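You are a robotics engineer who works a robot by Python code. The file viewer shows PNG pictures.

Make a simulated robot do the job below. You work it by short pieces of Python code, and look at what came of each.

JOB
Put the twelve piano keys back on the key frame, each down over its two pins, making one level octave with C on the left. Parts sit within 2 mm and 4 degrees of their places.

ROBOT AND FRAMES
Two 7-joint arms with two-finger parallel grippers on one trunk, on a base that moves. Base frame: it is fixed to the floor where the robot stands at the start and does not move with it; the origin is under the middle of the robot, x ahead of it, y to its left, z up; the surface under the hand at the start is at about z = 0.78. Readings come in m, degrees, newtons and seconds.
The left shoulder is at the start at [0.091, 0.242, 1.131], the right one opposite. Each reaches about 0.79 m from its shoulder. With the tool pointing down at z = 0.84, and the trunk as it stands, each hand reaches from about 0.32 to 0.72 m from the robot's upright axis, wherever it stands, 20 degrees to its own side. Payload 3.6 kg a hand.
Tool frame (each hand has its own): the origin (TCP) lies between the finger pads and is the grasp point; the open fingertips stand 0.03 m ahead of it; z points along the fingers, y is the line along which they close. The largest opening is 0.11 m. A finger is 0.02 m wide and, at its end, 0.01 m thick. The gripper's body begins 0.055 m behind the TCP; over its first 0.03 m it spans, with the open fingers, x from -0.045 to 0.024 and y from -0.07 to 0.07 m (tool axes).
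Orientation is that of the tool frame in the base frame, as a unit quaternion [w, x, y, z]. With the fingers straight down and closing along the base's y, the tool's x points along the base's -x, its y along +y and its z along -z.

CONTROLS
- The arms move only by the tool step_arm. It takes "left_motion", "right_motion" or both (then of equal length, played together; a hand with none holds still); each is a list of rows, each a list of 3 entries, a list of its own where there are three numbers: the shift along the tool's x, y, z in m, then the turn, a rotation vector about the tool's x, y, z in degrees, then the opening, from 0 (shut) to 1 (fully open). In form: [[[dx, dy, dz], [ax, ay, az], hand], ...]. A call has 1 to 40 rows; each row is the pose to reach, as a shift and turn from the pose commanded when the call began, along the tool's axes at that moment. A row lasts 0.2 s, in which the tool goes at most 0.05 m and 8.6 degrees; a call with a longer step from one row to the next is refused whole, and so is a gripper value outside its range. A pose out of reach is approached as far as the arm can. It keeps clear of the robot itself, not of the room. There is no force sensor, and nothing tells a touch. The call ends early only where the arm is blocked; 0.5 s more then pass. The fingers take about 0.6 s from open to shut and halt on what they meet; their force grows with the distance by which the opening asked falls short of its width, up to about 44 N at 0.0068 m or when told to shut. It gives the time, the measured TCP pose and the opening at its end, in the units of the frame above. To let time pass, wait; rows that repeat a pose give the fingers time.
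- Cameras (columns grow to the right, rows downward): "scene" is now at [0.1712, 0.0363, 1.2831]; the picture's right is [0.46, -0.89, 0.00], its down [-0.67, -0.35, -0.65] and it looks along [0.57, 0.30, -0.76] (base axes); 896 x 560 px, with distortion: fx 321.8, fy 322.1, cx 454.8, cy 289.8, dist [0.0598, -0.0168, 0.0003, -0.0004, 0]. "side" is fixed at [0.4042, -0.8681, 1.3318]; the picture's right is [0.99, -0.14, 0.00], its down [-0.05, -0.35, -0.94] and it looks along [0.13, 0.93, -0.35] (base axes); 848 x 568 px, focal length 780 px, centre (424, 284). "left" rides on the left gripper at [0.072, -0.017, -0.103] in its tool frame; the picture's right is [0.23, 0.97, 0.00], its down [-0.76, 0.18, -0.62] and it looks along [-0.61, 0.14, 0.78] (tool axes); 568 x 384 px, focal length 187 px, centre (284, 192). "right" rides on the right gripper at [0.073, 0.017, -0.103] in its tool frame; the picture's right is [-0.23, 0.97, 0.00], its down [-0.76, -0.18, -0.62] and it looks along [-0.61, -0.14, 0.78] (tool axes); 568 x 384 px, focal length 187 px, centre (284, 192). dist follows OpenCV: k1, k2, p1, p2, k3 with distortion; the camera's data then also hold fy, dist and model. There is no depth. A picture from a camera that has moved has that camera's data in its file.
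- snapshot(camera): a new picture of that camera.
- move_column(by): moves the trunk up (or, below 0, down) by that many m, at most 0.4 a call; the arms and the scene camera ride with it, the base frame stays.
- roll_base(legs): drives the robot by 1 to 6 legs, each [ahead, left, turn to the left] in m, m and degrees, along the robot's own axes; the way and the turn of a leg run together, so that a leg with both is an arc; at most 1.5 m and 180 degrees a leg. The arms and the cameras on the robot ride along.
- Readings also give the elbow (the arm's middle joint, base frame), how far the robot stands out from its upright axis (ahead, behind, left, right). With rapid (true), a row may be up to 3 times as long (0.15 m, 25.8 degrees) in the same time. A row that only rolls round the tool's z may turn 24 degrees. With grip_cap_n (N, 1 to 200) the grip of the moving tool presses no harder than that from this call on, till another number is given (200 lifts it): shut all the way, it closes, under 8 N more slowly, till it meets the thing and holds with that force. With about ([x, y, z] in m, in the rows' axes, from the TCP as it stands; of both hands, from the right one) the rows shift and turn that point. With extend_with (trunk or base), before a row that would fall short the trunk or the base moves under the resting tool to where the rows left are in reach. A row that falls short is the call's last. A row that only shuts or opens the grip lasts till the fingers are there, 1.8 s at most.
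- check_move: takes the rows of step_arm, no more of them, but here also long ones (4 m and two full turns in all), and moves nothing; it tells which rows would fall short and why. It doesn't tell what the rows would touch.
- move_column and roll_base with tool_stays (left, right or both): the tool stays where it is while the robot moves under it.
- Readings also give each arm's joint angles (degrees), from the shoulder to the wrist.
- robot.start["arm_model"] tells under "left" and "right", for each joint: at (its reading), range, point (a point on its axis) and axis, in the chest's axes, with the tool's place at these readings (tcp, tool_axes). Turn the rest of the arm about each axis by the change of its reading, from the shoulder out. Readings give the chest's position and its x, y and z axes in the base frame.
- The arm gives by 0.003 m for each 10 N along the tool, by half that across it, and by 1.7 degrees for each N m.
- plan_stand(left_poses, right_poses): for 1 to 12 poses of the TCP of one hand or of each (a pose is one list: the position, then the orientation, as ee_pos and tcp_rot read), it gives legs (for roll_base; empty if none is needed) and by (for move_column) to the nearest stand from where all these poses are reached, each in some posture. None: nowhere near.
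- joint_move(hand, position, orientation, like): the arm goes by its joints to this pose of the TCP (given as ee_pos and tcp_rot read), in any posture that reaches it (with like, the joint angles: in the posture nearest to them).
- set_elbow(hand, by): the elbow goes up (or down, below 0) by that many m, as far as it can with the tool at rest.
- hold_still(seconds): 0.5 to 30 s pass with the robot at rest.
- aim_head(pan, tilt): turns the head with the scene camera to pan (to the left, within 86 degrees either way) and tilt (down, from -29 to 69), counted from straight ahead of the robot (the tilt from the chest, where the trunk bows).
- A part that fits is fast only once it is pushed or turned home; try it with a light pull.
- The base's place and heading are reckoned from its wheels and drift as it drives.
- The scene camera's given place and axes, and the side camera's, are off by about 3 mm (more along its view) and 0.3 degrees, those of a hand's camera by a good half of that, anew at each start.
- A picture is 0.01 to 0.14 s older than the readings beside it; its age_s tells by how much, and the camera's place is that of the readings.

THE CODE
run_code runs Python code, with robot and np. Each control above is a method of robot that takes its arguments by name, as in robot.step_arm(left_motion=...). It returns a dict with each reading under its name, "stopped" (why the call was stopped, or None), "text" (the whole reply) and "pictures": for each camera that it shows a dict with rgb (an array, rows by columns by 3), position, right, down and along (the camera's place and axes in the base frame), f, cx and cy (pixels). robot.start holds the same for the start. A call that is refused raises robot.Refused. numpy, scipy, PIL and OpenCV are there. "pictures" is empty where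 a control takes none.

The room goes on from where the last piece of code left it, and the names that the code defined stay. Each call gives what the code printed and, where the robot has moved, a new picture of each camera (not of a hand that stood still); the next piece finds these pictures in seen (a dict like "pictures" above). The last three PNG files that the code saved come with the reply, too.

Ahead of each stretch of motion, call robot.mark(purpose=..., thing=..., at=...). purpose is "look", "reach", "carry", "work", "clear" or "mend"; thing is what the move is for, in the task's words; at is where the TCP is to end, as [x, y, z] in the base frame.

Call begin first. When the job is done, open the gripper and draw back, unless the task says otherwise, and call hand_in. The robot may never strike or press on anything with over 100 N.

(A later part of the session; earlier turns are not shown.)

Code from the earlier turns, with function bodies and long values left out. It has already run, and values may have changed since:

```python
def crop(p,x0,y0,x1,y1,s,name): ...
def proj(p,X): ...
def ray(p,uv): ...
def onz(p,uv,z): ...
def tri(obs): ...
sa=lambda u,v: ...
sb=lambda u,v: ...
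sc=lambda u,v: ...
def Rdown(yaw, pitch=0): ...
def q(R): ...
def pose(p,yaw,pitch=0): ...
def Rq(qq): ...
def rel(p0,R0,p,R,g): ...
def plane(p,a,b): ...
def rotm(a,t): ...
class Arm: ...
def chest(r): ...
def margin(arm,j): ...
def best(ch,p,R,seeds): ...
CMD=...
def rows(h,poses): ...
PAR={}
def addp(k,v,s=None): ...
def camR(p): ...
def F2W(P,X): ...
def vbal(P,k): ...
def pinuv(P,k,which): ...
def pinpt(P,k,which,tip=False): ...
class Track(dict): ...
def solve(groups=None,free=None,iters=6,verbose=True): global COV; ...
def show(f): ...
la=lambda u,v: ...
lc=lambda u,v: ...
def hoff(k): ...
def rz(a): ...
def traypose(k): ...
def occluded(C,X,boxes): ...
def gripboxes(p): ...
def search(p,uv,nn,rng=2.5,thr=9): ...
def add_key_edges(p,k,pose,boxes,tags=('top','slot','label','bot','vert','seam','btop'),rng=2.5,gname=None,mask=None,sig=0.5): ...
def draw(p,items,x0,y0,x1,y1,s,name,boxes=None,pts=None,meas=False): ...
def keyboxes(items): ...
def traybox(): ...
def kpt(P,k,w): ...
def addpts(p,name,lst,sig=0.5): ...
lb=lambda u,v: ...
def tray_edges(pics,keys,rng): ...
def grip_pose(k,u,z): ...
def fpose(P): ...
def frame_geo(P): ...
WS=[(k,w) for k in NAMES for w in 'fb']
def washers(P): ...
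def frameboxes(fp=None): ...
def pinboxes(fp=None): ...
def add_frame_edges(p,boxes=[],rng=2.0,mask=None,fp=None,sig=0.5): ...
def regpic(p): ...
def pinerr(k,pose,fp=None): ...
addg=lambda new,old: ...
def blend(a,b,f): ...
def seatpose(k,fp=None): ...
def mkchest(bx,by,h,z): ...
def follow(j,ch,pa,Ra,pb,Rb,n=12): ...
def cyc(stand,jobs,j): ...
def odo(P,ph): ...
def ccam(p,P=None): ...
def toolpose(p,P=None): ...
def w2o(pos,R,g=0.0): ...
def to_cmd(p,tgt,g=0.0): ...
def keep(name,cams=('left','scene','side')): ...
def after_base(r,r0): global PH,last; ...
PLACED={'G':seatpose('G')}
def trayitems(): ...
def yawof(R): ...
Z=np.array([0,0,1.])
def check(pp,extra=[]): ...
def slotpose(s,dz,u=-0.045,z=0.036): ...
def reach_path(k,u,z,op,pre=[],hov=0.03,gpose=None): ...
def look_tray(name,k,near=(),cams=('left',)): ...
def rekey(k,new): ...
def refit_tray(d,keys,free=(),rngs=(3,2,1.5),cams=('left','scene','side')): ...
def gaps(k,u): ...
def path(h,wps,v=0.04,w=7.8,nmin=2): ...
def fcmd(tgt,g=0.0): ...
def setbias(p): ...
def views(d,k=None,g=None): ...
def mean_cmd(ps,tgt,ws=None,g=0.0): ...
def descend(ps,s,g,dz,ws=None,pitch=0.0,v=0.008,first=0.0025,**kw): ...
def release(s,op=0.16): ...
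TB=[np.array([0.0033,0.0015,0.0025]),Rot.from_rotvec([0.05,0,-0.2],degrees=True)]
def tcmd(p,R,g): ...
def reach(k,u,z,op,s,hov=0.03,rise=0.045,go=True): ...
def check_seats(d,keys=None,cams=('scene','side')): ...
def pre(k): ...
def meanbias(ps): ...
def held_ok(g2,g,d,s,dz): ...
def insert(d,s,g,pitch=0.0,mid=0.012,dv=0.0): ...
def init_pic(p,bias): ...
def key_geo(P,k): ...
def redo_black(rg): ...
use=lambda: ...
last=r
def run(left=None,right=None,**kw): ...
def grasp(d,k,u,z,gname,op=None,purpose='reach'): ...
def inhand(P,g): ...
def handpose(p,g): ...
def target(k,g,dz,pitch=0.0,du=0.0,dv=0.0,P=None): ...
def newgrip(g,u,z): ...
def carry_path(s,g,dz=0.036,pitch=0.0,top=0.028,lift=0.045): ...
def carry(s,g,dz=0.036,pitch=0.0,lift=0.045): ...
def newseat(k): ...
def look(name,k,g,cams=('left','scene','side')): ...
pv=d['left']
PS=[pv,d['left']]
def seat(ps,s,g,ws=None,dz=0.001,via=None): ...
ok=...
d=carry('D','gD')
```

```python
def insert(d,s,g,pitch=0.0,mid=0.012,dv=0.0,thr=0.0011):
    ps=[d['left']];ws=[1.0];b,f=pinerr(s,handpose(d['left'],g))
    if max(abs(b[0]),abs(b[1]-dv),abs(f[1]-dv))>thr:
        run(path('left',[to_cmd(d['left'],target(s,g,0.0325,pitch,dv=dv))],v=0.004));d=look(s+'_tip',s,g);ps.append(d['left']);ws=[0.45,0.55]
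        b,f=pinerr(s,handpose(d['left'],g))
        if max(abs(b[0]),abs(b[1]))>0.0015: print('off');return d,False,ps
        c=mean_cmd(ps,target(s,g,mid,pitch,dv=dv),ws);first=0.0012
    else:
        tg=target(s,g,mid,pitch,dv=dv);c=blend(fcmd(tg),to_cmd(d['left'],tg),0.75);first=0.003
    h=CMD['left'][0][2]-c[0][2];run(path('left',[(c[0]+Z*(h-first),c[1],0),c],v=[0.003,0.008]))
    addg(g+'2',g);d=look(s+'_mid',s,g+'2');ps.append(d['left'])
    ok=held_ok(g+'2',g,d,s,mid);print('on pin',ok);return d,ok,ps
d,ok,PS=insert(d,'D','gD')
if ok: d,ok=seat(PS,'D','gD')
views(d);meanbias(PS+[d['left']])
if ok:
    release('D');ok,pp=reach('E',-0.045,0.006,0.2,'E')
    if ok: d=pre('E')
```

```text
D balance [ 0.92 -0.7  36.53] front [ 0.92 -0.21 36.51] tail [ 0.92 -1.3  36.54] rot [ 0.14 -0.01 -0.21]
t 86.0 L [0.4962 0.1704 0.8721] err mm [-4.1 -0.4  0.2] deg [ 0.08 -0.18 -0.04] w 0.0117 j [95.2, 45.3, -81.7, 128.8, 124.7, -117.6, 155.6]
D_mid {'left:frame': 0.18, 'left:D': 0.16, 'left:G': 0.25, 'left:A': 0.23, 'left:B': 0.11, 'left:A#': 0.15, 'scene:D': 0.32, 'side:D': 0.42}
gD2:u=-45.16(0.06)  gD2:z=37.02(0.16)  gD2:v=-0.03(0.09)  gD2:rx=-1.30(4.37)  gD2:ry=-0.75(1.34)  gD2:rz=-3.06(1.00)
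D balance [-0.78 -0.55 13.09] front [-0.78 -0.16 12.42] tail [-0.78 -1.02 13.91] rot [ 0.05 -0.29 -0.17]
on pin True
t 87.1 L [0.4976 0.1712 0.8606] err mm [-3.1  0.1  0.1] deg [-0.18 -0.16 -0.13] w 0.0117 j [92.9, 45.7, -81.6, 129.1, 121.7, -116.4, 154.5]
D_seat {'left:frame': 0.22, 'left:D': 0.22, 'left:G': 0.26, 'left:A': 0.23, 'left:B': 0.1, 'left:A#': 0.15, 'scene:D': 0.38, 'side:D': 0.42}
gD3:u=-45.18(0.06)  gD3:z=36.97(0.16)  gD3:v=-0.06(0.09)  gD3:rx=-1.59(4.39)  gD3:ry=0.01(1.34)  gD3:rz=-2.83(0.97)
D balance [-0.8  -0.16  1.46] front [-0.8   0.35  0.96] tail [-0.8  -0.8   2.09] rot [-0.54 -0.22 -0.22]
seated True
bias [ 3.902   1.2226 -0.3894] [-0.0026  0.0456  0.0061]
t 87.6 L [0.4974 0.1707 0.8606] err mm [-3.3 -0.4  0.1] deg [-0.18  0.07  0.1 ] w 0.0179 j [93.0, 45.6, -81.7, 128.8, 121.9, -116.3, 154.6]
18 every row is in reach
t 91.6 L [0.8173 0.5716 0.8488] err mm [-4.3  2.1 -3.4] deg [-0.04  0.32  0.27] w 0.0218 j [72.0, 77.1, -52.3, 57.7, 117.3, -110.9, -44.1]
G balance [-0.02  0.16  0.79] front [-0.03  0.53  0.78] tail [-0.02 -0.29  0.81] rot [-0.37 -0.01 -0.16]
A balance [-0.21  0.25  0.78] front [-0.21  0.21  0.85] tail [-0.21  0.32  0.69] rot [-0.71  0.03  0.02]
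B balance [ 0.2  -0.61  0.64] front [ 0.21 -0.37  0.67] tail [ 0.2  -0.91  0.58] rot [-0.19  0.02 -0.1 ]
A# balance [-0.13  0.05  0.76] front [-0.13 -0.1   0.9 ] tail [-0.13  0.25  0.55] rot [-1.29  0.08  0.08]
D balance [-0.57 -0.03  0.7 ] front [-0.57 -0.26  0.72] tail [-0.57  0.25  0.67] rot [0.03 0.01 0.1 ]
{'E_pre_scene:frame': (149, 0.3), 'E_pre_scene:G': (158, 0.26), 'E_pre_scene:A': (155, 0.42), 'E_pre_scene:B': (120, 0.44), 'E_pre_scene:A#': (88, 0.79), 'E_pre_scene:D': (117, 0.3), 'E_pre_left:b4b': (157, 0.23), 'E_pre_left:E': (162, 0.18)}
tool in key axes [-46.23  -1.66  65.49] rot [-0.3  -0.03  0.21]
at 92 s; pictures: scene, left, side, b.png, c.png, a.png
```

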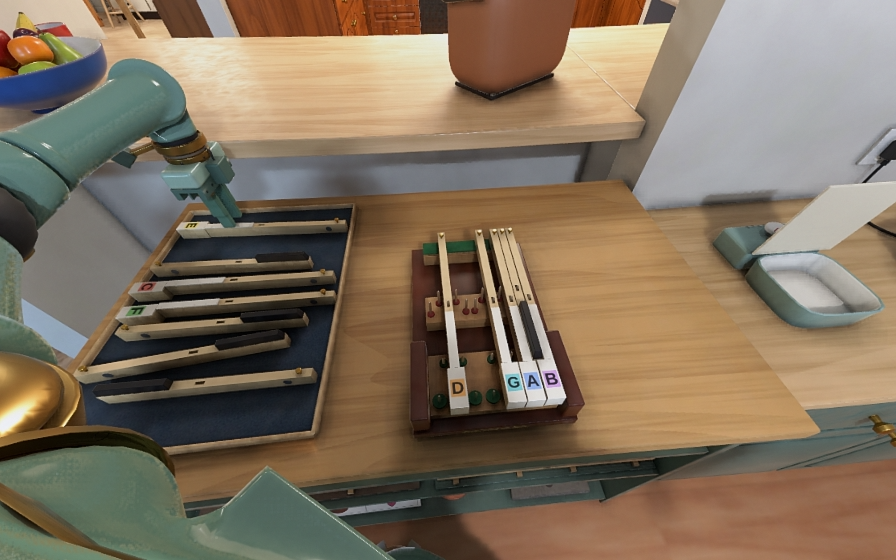

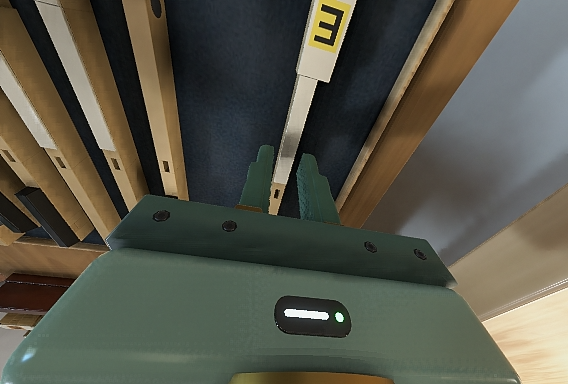

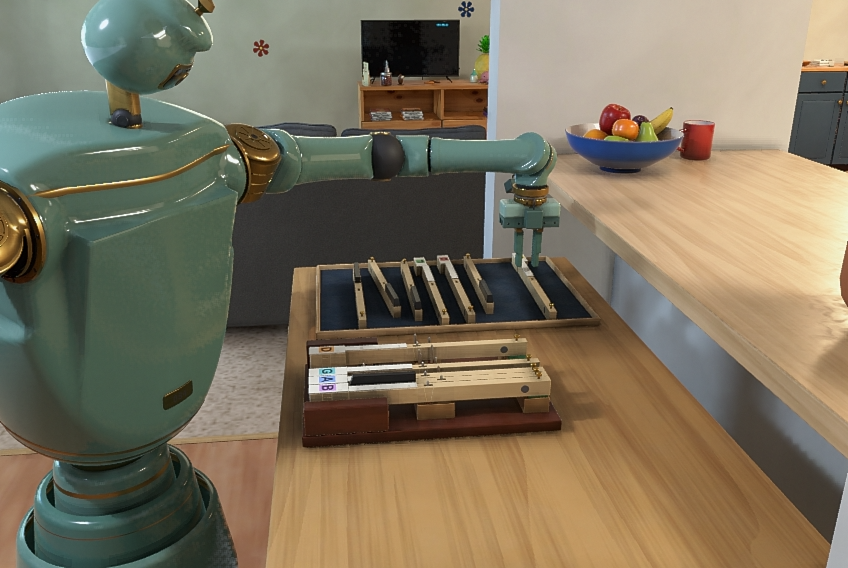

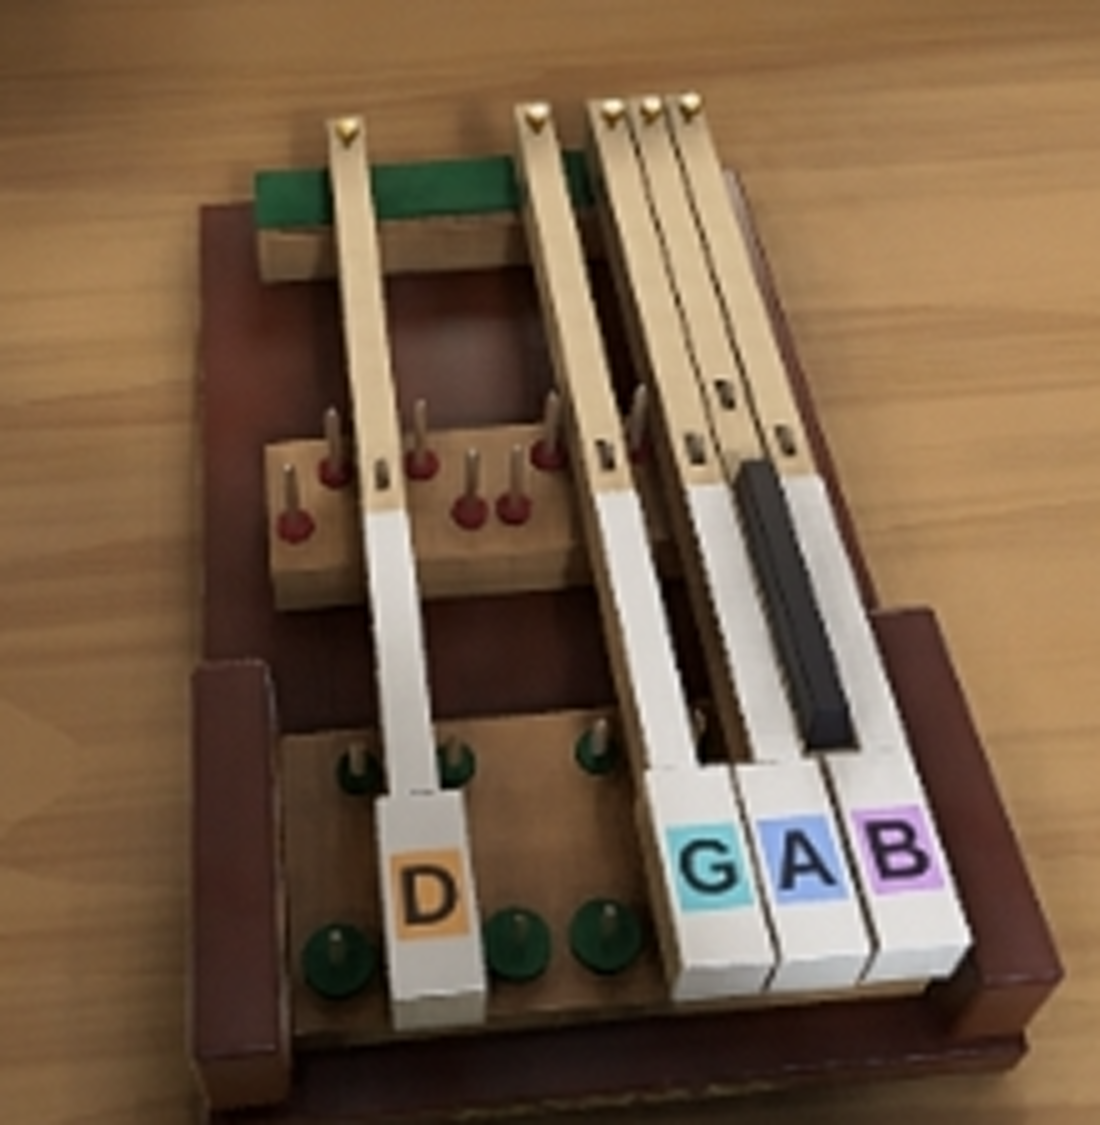

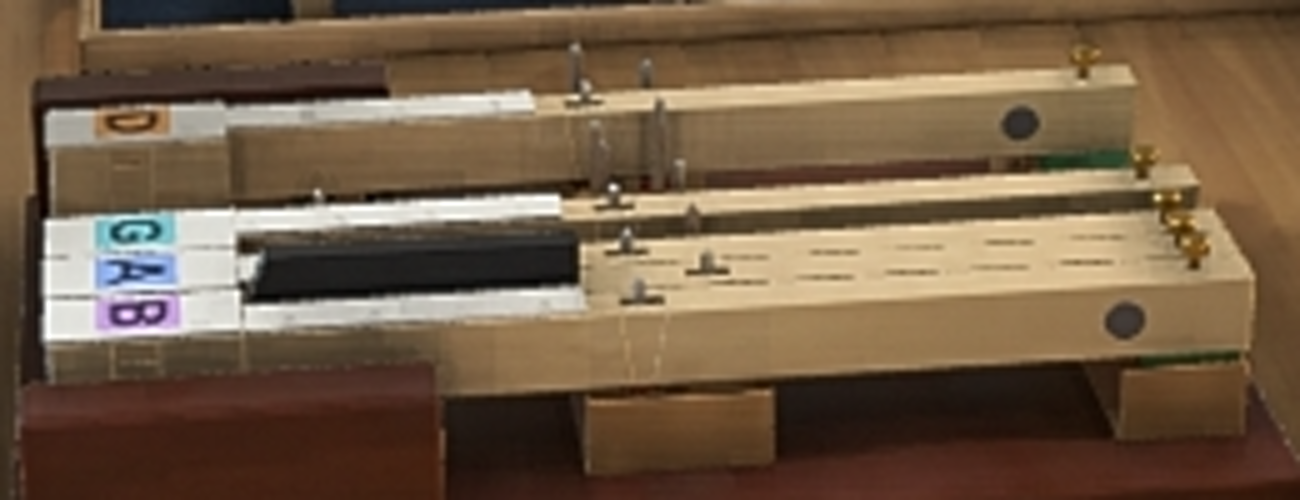

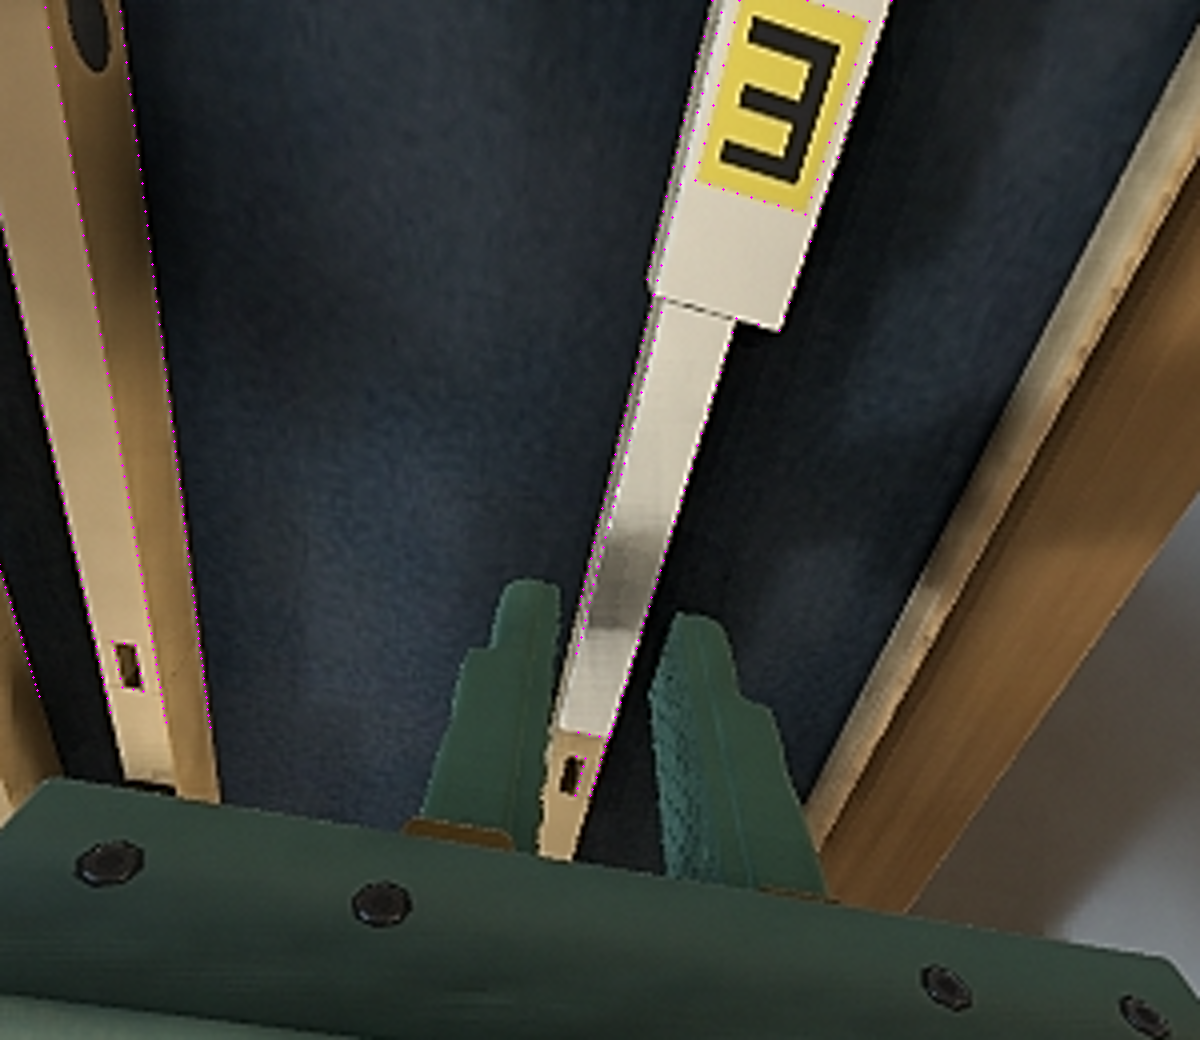

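```python
grasp(d,'E',-0.045,0.006,'gE');d=carry('E','gE')
```

```text
4 every row is in reach
t 92.7 L [0.8178 0.5678 0.8208] err mm [-5.4 -0.4 -1.9] deg [-0.14  0.22 -0.01] w 0.0218 j [68.3, 76.0, -52.6, 56.8, 115.1, -104.7, -47.6]
t 93.3 L [0.8184 0.5688 0.8219] err mm [-4.8  0.6 -0.8] deg [-0.14  0.22 -0.01] w 0.0119 j [68.4, 75.9, -52.5, 56.4, 115.1, -104.7, -47.8]
{'gE_left:E': (120, 0.27)}
gE:u=-43.77(0.12)  gE:z=36.63(0.61)  gE:v=-0.09(0.12)  gE:rx=-1.01(4.91)  gE:ry=-4.86(7.26)  gE:rz=0.25(1.50)
19 every row is in reach
t 97.5 L [0.4979 0.1439 0.8931] err mm [-4.1  0.3 -1.9] deg [-0.06  0.14  0.19] w 0.0119 j [100.5, 40.7, -83.0, 123.9, 128.8, -116.9, 155.6]
E_over {'left:frame': 0.32, 'left:E': 0.26, 'left:G': 0.21, 'left:A': 0.46, 'left:B': 0.2, 'left:A#': 0.21, 'left:D': 0.16, 'scene:E': 0.4, 'side:E': 0.4}
gE:u=-44.00(0.06)  gE:z=37.21(0.18)  gE:v=-0.03(0.09)  gE:rx=-0.85(4.30)  gE:ry=-0.61(1.33)  gE:rz=-0.71(0.95)
E balance [-0.77  0.7  33.36] front [-0.77  0.22 34.46] tail [-0.77  1.3  31.98] rot [-0.09  0.48  0.21]
   D balance [-0.65 -0.12  0.74] front [-0.65 -0.08  0.76] tail [-0.65 -0.16  0.73] rot [ 0.14  0.01 -0.01]
at 98 s; pictures: scene, left, side, a.png, b.png, c.png
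```

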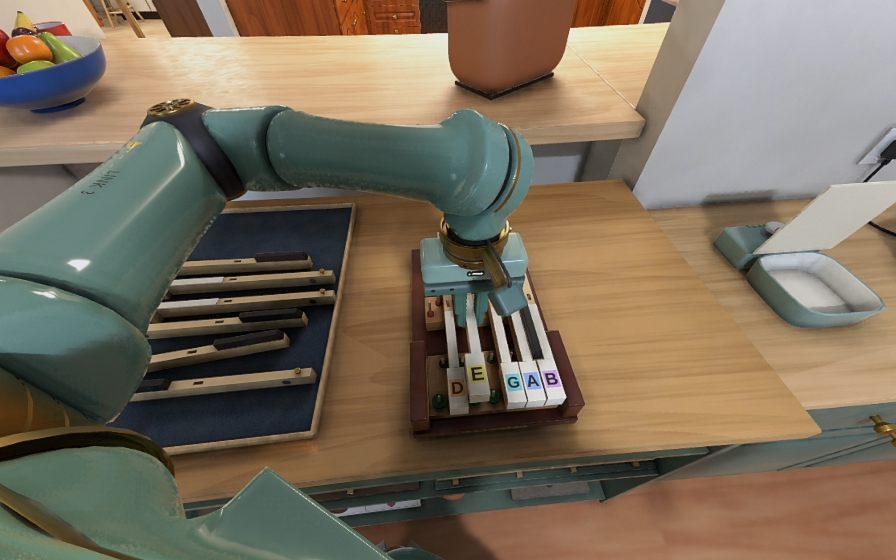

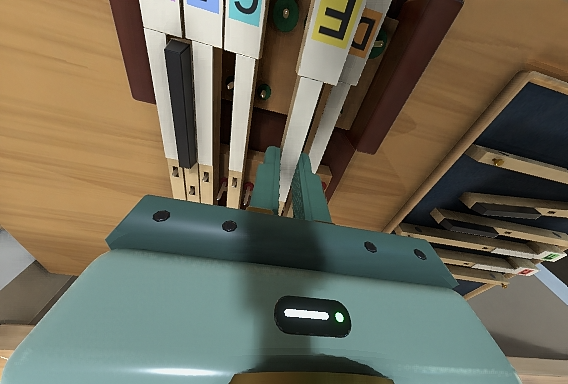

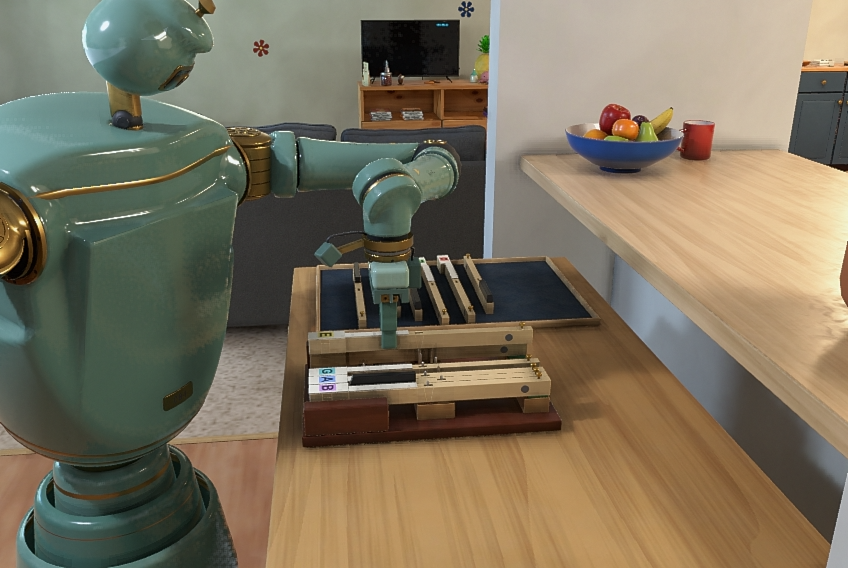

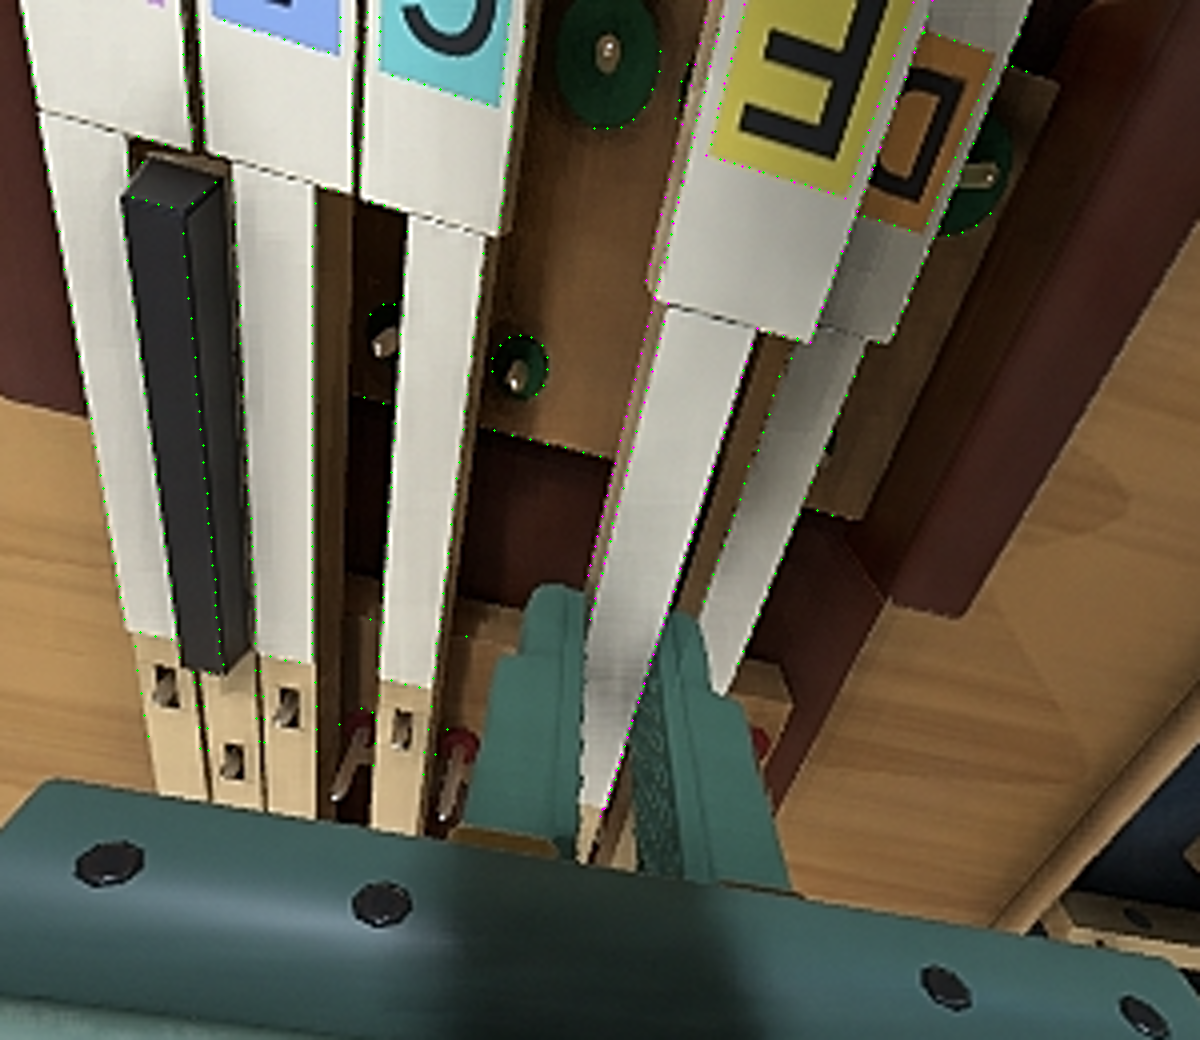

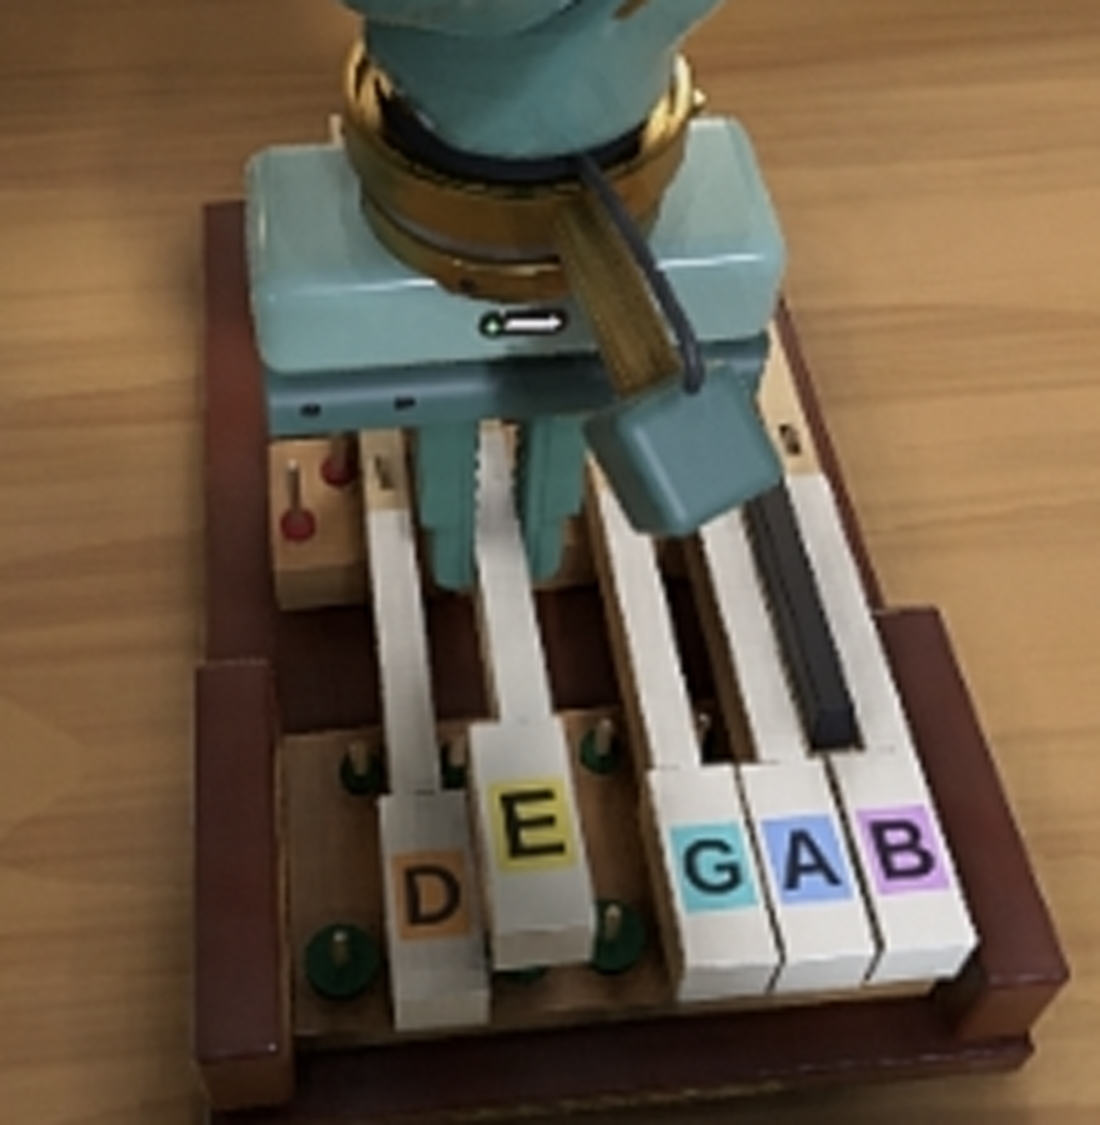

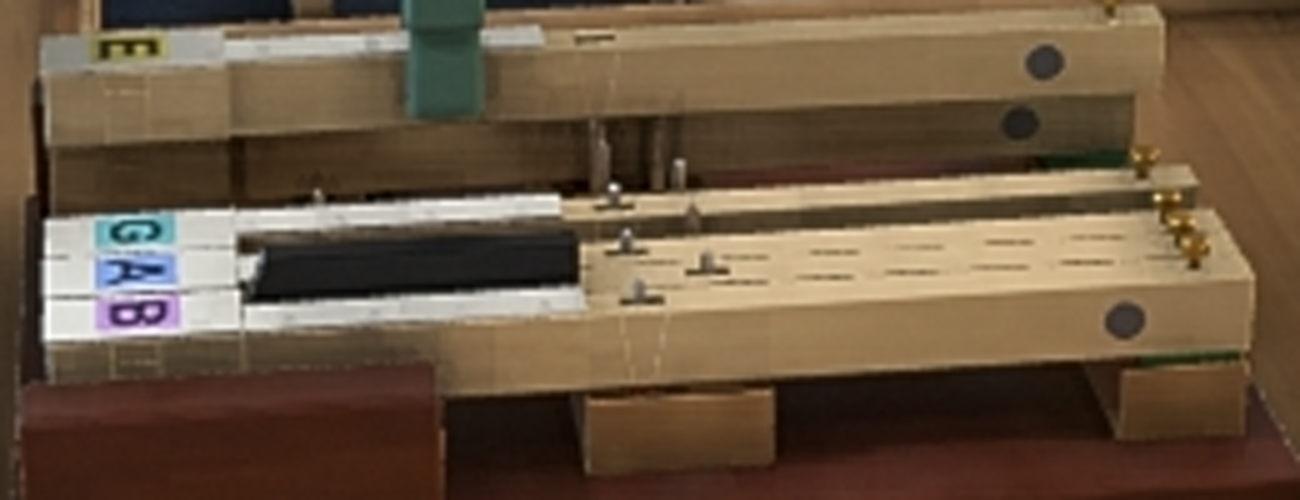

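```python
def insert(d,s,g,pitch=0.0,mid=0.012,dv=0.0,thr=0.0011):
    ps=[d['left']];ws=[1.0];b,f=pinerr(s,handpose(d['left'],g))
    if max(abs(b[0]),abs(b[1]-dv),abs(f[1]-dv))>thr:
        run(path('left',[to_cmd(d['left'],target(s,g,0.0325,pitch,dv=dv))],v=0.004));d=look(s+'_tip',s,g);ps.append(d['left']);ws=[0.45,0.55]
        b,f=pinerr(s,handpose(d['left'],g))
        if max(abs(b[0]),abs(b[1]))>0.0015: print('off');return d,False,ps
        c=mean_cmd(ps,target(s,g,mid,pitch,dv=dv),ws)
    else:
        tg=target(s,g,mid,pitch,dv=dv);c=blend(fcmd(tg),to_cmd(d['left'],tg),0.65)
    first=float(np.clip(b[2]-0.032,0.001,0.003))
    h=CMD['left'][0][2]-c[0][2];run(path('left',[(c[0]+Z*(h-first),c[1],0),c],v=[0.003,0.008]))
    addg(g+'2',g);d=look(s+'_mid',s,g+'2');ps.append(d['left'])
    ok=held_ok(g+'2',g,d,s,mid);print('on pin',ok);return d,ok,ps
d,ok,PS=insert(d,'E','gE')
if ok: d,ok=seat(PS,'E','gE')
views(d);meanbias(PS+[d['left']])
jn=np.array(last['left_joint angles'])
near=[('C','C'),('F','F'),('b4b','G#'),('b3','F#'),('b2','D#'),('b1','C#')]
for sM in[(0.06,0.09,-3,1.078),(0.05,0.12,-8,1.078),(0.03,0.14,-12,1.078)]: cyc(sM,near,jn)
```

```text
E balance [-0.77  0.7  33.36] front [-0.77  0.22 34.46] tail [-0.77  1.3  31.98] rot [-0.09  0.48  0.21]
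t 99.2 L [0.4998 0.1424 0.8708] err mm [-2.4 -0.8 -1.9] deg [-0.11  0.07  0.31] w 0.0119 j [96.7, 40.6, -82.8, 124.0, 124.7, -116.7, 155.2]
E_mid {'left:frame': 0.27, 'left:E': 0.27, 'left:G': 0.23, 'left:A': 0.42, 'left:B': 0.18, 'left:A#': 0.17, 'left:D': 0.19, 'scene:E': 0.33, 'side:E': 0.46}
gE2:u=-44.04(0.06)  gE2:z=37.28(0.16)  gE2:v=0.03(0.09)  gE2:rx=0.79(4.31)  gE2:ry=1.01(1.35)  gE2:rz=0.29(1.07)
E balance [ 0.11  0.43 12.64] front [ 0.1  -0.14 12.87] tail [ 0.11  1.14 12.37] rot [0.07 0.1  0.25]
   D balance [-0.72 -0.22  0.66] front [-0.72 -0.41  0.76] tail [-0.72  0.02  0.54] rot [-0.43  0.04  0.08]
on pin True
t 100.1 L [0.4992 0.143  0.8597] err mm [-3.  -0.  -1.9] deg [-0.25  0.12  0.1 ] w 0.0119 j [94.9, 40.7, -83.1, 124.0, 122.2, -115.9, 154.3]
E_seat {'left:frame': 0.23, 'left:E': 0.37, 'left:G': 0.27, 'left:A': 0.3, 'left:B': 0.15, 'left:A#': 0.15, 'left:D': 0.28, 'scene:E': 0.59, 'side:E': 0.39}
gE3:u=-44.06(0.06)  gE3:z=37.57(0.17)  gE3:v=0.19(0.10)  gE3:rx=-6.83(4.31)  gE3:ry=2.08(1.40)  gE3:rz=0.63(1.11)
E balance [-0.27  0.21  1.06] front [-0.27  0.3   1.32] tail [-0.27  0.1   0.7 ] rot [-0.56  0.12 -0.04]
   D balance [-0.67 -0.39  0.66] front [-0.67 -0.47  0.57] tail [-0.67 -0.3   0.8 ] rot [-1.11 -0.05  0.03]
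seated True
bias [4.4779 0.5716 0.4499] [ 0.1603 -0.1415 -0.2686]
(0.06, 0.09, -3, 1.078) shoulder [0.1834 0.3284 1.0732]
   C pick [  70.   50.  -35.   61.  102. -126.  -46.] elz 0.97 place [ 104.   37.  -82.  121.  134. -119.  127.] j2 [37. 61.] j6 -142 j7 [-46. 136.] err 0.2
   F pick [  61.   60.  -34.   79.  110. -124.  -38.] elz 0.97 place [ 106.   24.  -84.  114.  132. -117.  131.] j2 [24. 65.] j6 -140 j7 [-38. 131.] err 0.1
   b4b pick [  98.   47.  -86.   59.  120. -105.  135.] elz 1.05 place [ 105.   16.  -84.  108.  132. -118.  134.] j2 [16. 51.] j6 -118 j7 [132. 144.] err 0.1
   b3 pick [ 100.   71.  -92.  103.  118. -101.  155.] elz 1.06 place [ 105.   21.  -84.  112.  132. -118.  133.] j2 [21. 71.] j6 -118 j7 [131. 163.] err 0.0
   b2 pick [ 101.   80.  -94.  111.  117. -100.  161.] elz 1.07 place [ 105.   29.  -83.  117.  133. -118.  130.] j2 [28. 80.] j6 -118 j7 [128. 170.] err 0.0
   b1 pick [ 68.  95. -63. 114. 117. -95. -40.] elz 1.08 place [ 101.   34.  -79.  120.  135. -123.  131.] j2 [34. 96.] j6 -131 j7 [-40. 131.] err 0.2
(0.05, 0.12, -8, 1.078) shoulder [0.1937 0.3467 1.0732]
   C pick [  66.   58.  -38.   68.  108. -122.  -42.] elz 0.98 place [ 104.   38.  -82.  122.  134. -119.  131.] j2 [38. 66.] j6 -138 j7 [-42. 137.] err 0.2
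   F pick [  59.   70.  -41.   85.  113. -115.  -37.] elz 1.0 place [ 106.   25.  -84.  113.  132. -117.  135.] j2 [25. 72.] j6 -132 j7 [-37. 135.] err 0.2
   b4b pick [  98.   54.  -86.   65.  120. -104.  140.] elz 1.05 place [ 105.   18.  -84.  107.  132. -118.  136.] j2 [18. 56.] j6 -118 j7 [134. 148.] err 0.1
   b3 pick [ 100.   76.  -92.  107.  118. -101.  159.] elz 1.06 place [ 105.   23.  -83.  112.  132. -118.  136.] j2 [23. 76.] j6 -118 j7 [134. 168.] err 0.0
   b2 pick [103.  85. -96. 115. 117. -99. 165.] elz 1.07 place [ 106.   31.  -84.  117.  133. -117.  133.] j2 [30. 85.] j6 -119 j7 [131. 172.] err 13.3
   b1 pick [ 77. 100. -74. 118. 116. -92. -37.] elz 1.09 place [ 101.   35.  -79.  120.  135. -123.  134.] j2 [ 35. 102.] j6 -130 j7 [-37. 134.] err 0.2
(0.03, 0.14, -12, 1.078) shoulder [0.1892 0.3561 1.0732]
   C pick [  66.   62.  -41.   68.  109. -118.  -42.] elz 0.99 place [ 103.   40.  -81.  120.  134. -120.  131.] j2 [40. 69.] j6 -135 j7 [-42. 137.] err 0.2
   F pick [  60.   74.  -45.   85.  114. -110.  -37.] elz 1.01 place [ 105.   28.  -83.  111.  132. -118.  135.] j2 [28. 76.] j6 -130 j7 [-37. 135.] err 0.2
   b4b pick [  97.   56.  -85.   64.  120. -105.  141.] elz 1.05 place [ 104.   20.  -83.  105.  132. -119.  136.] j2 [20. 59.] j6 -119 j7 [134. 149.] err 0.1
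   b3 pick [ 100.   78.  -92.  106.  118. -101.  160.] elz 1.06 place [ 104.   25.  -83.  109.  132. -120.  136.] j2 [25. 79.] j6 -120 j7 [134. 169.] err 0.0
   b2 pick [102.  87. -96. 115. 117. -99. 166.] elz 1.07 place [ 105.   33.  -84.  115.  133. -118.  133.] j2 [32. 88.] j6 -119 j7 [131. 172.] err 23.2
   b1 pick [ 81. 103. -78. 119. 116. -92. -35.] elz 1.1 place [ 101.   37.  -78.  118.  134. -124.  135.] j2 [ 37. 104.] j6 -129 j7 [-35. 135.] err 0.2
at 100 s; pictures: scene, left, side, a.png, b.png, c.png
```

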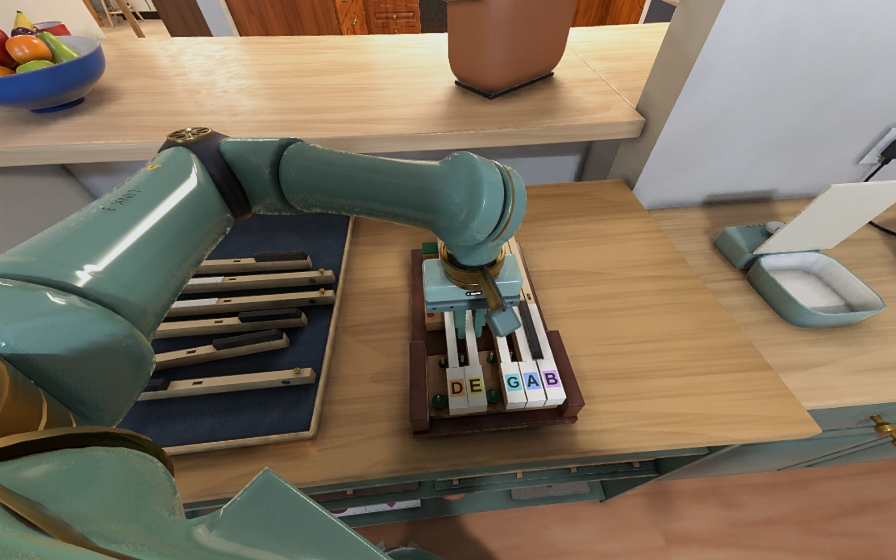

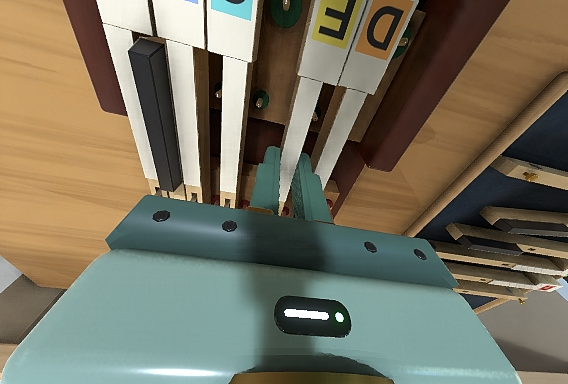

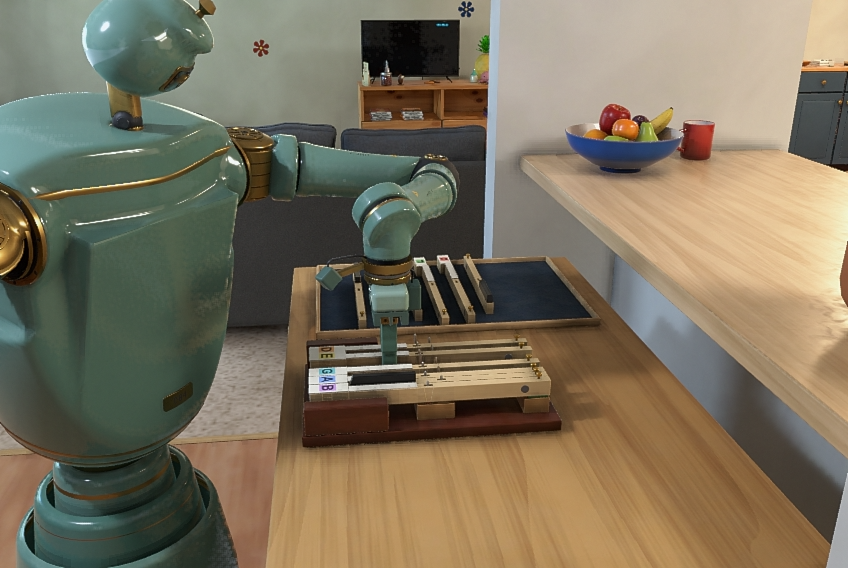

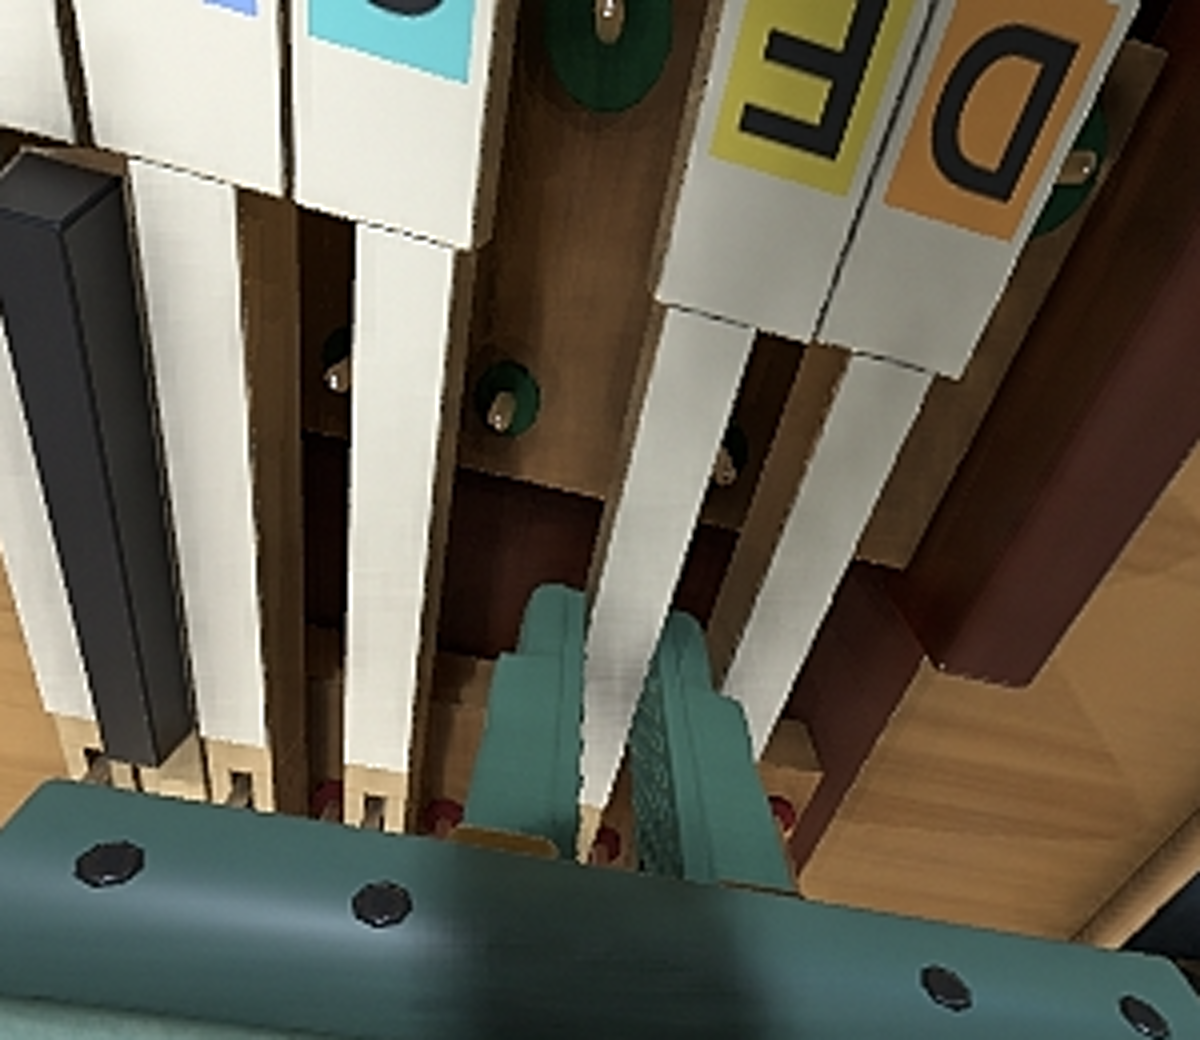

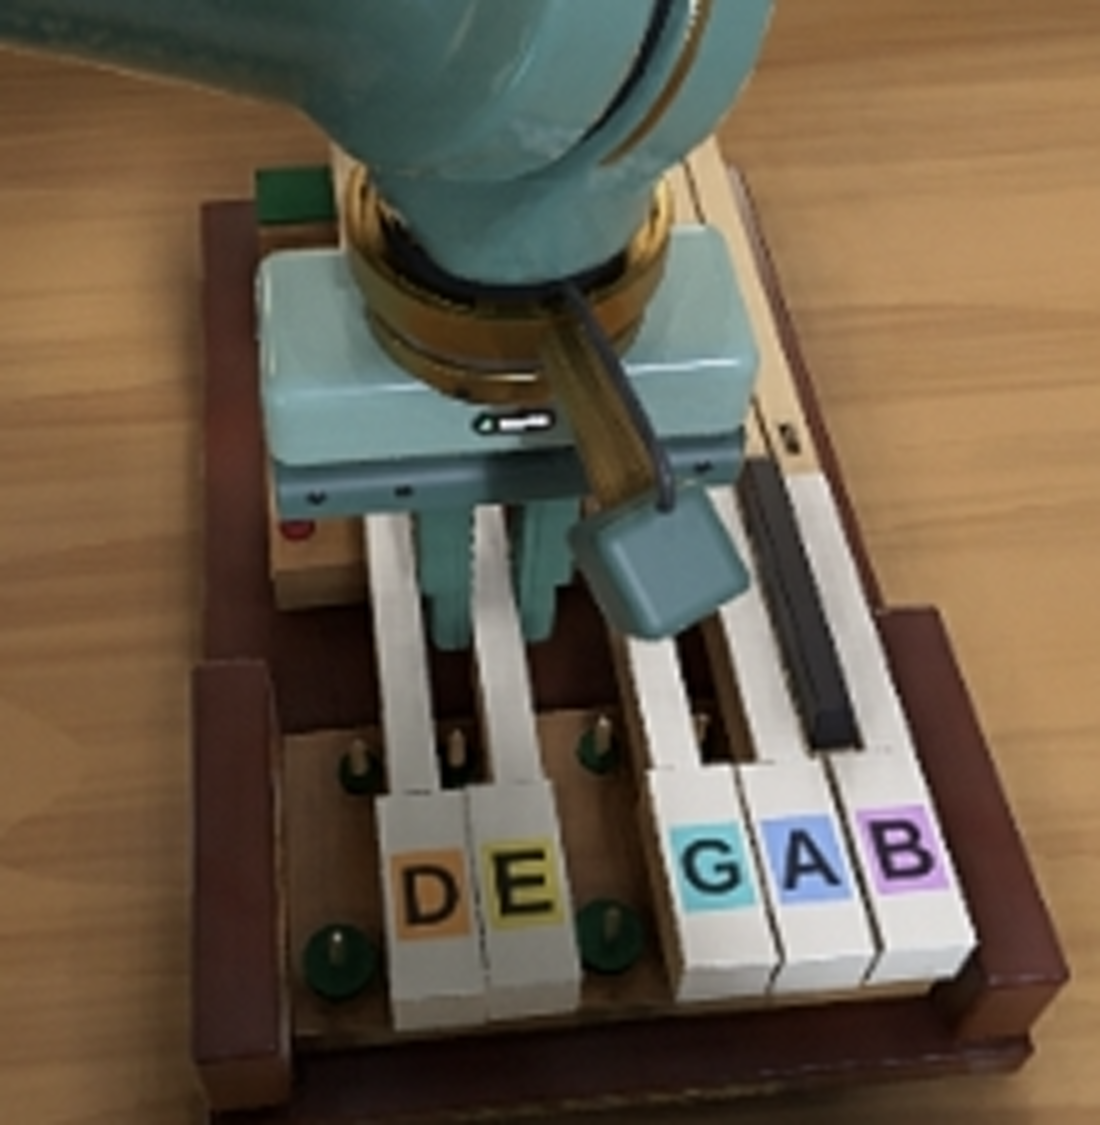

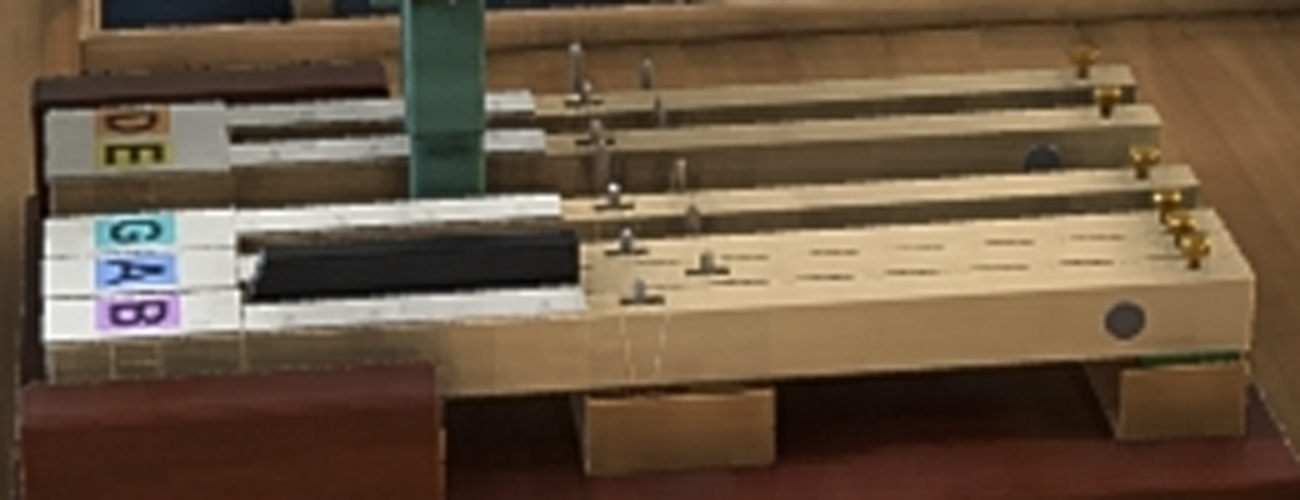

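```python
release('E');c=CMD['left']
robot.mark(purpose='clear',thing='E key',at=list(map(float,c[0]+Z*0.07)))
run(path('left',[(c[0]+Z*0.035,c[1],c[2]),(c[0]+Z*0.07,c[1],0.2)],v=0.03))
d=keep('E_done');check_seats(d,cams=('left','scene','side'))
r0=last
robot.mark(purpose='reach',thing='near piano keys in the tray',at=[0.486,0.224,0.93])
r=robot.roll_base(legs=[[0.046,-0.182,34.1]]);print(r['text']);after_base(r,r0);d=keep('near')
pts=[pinpt(PAR,*w) for w in WS]
draw(d['left'],list(PLACED.items())+trayitems(),0,0,568,280,2,'a.png',keyboxes(list(PLACED.items())+trayitems()))
u,v=proj(ccam(d['scene']),[0.53,0.115,0.84])[0].astype(int);draw(d['scene'],list(PLACED.items()),u-110,v-100,u+110,v+125,5,'b.png',keyboxes(PLACED.items()))
```

```text
t 100.7 L [0.4991 0.1449 0.8598] err mm [-3.1  1.9 -1.8] deg [-0.25  0.23  0.1 ] w 0.0177 j [94.8, 40.9, -83.0, 124.0, 122.2, -115.9, 154.2]
t 101.9 L [0.4979 0.142  0.9307] err mm [-4.3 -1.  -0.9] deg [-0.25  0.12  0.22] w 0.0225 j [106.2, 40.3, -81.9, 123.2, 136.2, -119.5, 157.1]
G balance [0.76 1.19 0.45] front [0.78 0.36 1.07] tail [ 0.75  2.21 -0.22] rot [-1.55  0.23  0.36]
A balance [0.62 1.29 0.38] front [0.61 0.25 0.74] tail [ 0.61  2.59 -0.08] rot [-1.12  0.16  0.45]
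B balance [0.98 0.35 0.41] front [0.98 0.33 0.65] tail [0.98 0.38 0.01] rot [-1.02  0.14  0.01]
A# balance [-0.25  0.1   0.76] front [-0.24  0.59  0.87] tail [-0.25 -0.61  0.61] rot [-2.11  0.07 -0.28]
D balance [0.14 1.21 0.58] front [0.15 0.38 0.99] tail [0.14 2.23 0.08] rot [-0.49  0.17  0.36]
E balance [0.93 0.88 0.45] front [ 0.91 -0.03  0.67] tail [0.93 2.   0.05] rot [-1.87  0.13  0.39]
time_s: 103.9
left_ee_pos: [0.4842, 0.2275, 0.9309]
left_tcp_rot: [0.0, -0.288, 0.958, 0.0]
left_width: 0.0225
left_joint angles: [106.1, 40.4, -81.9, 123.2, 136.1, -119.5, 157.0]
left_elbow: [0.4165, 0.5068, 1.0814]
right_ee_pos: [0.258, -0.4344, 0.8669]
right_tcp_rot: [0.0, 0.379, 0.926, 0.0]
right_width: 0.1099
right_joint angles: [48.5, 139.1, -75.5, 133.2, 119.3, -51.5, 51.6]
right_elbow: [0.0573, -0.3831, 1.2617]
trunk travel left (down, up): [-0.192, 0.571]
robot x, y, heading: [0.0505, 0.0857, 0.6]
stands out: [0.492, 0.305, 0.486, 0.579]
chest position: [0.1456, 0.0843, 1.0793]
chest axes: [[0.9653, 0.0078, -0.261], [-0.0078, 1.0, 0.0009], [0.261, 0.0012, 0.9653]]
head pan, tilt: [27.7, 49.5]
left [0.4831 0.2311 0.9316] [0.4842, 0.2275, 0.9309] [-0.1793  0.0177 -0.1015]
right [ 0.2511 -0.4305  0.9   ] [0.258, -0.4344, 0.8669] [0.     0.     0.1827]
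at 104 s; pictures: scene, right, left, side, a.png, b.png
```

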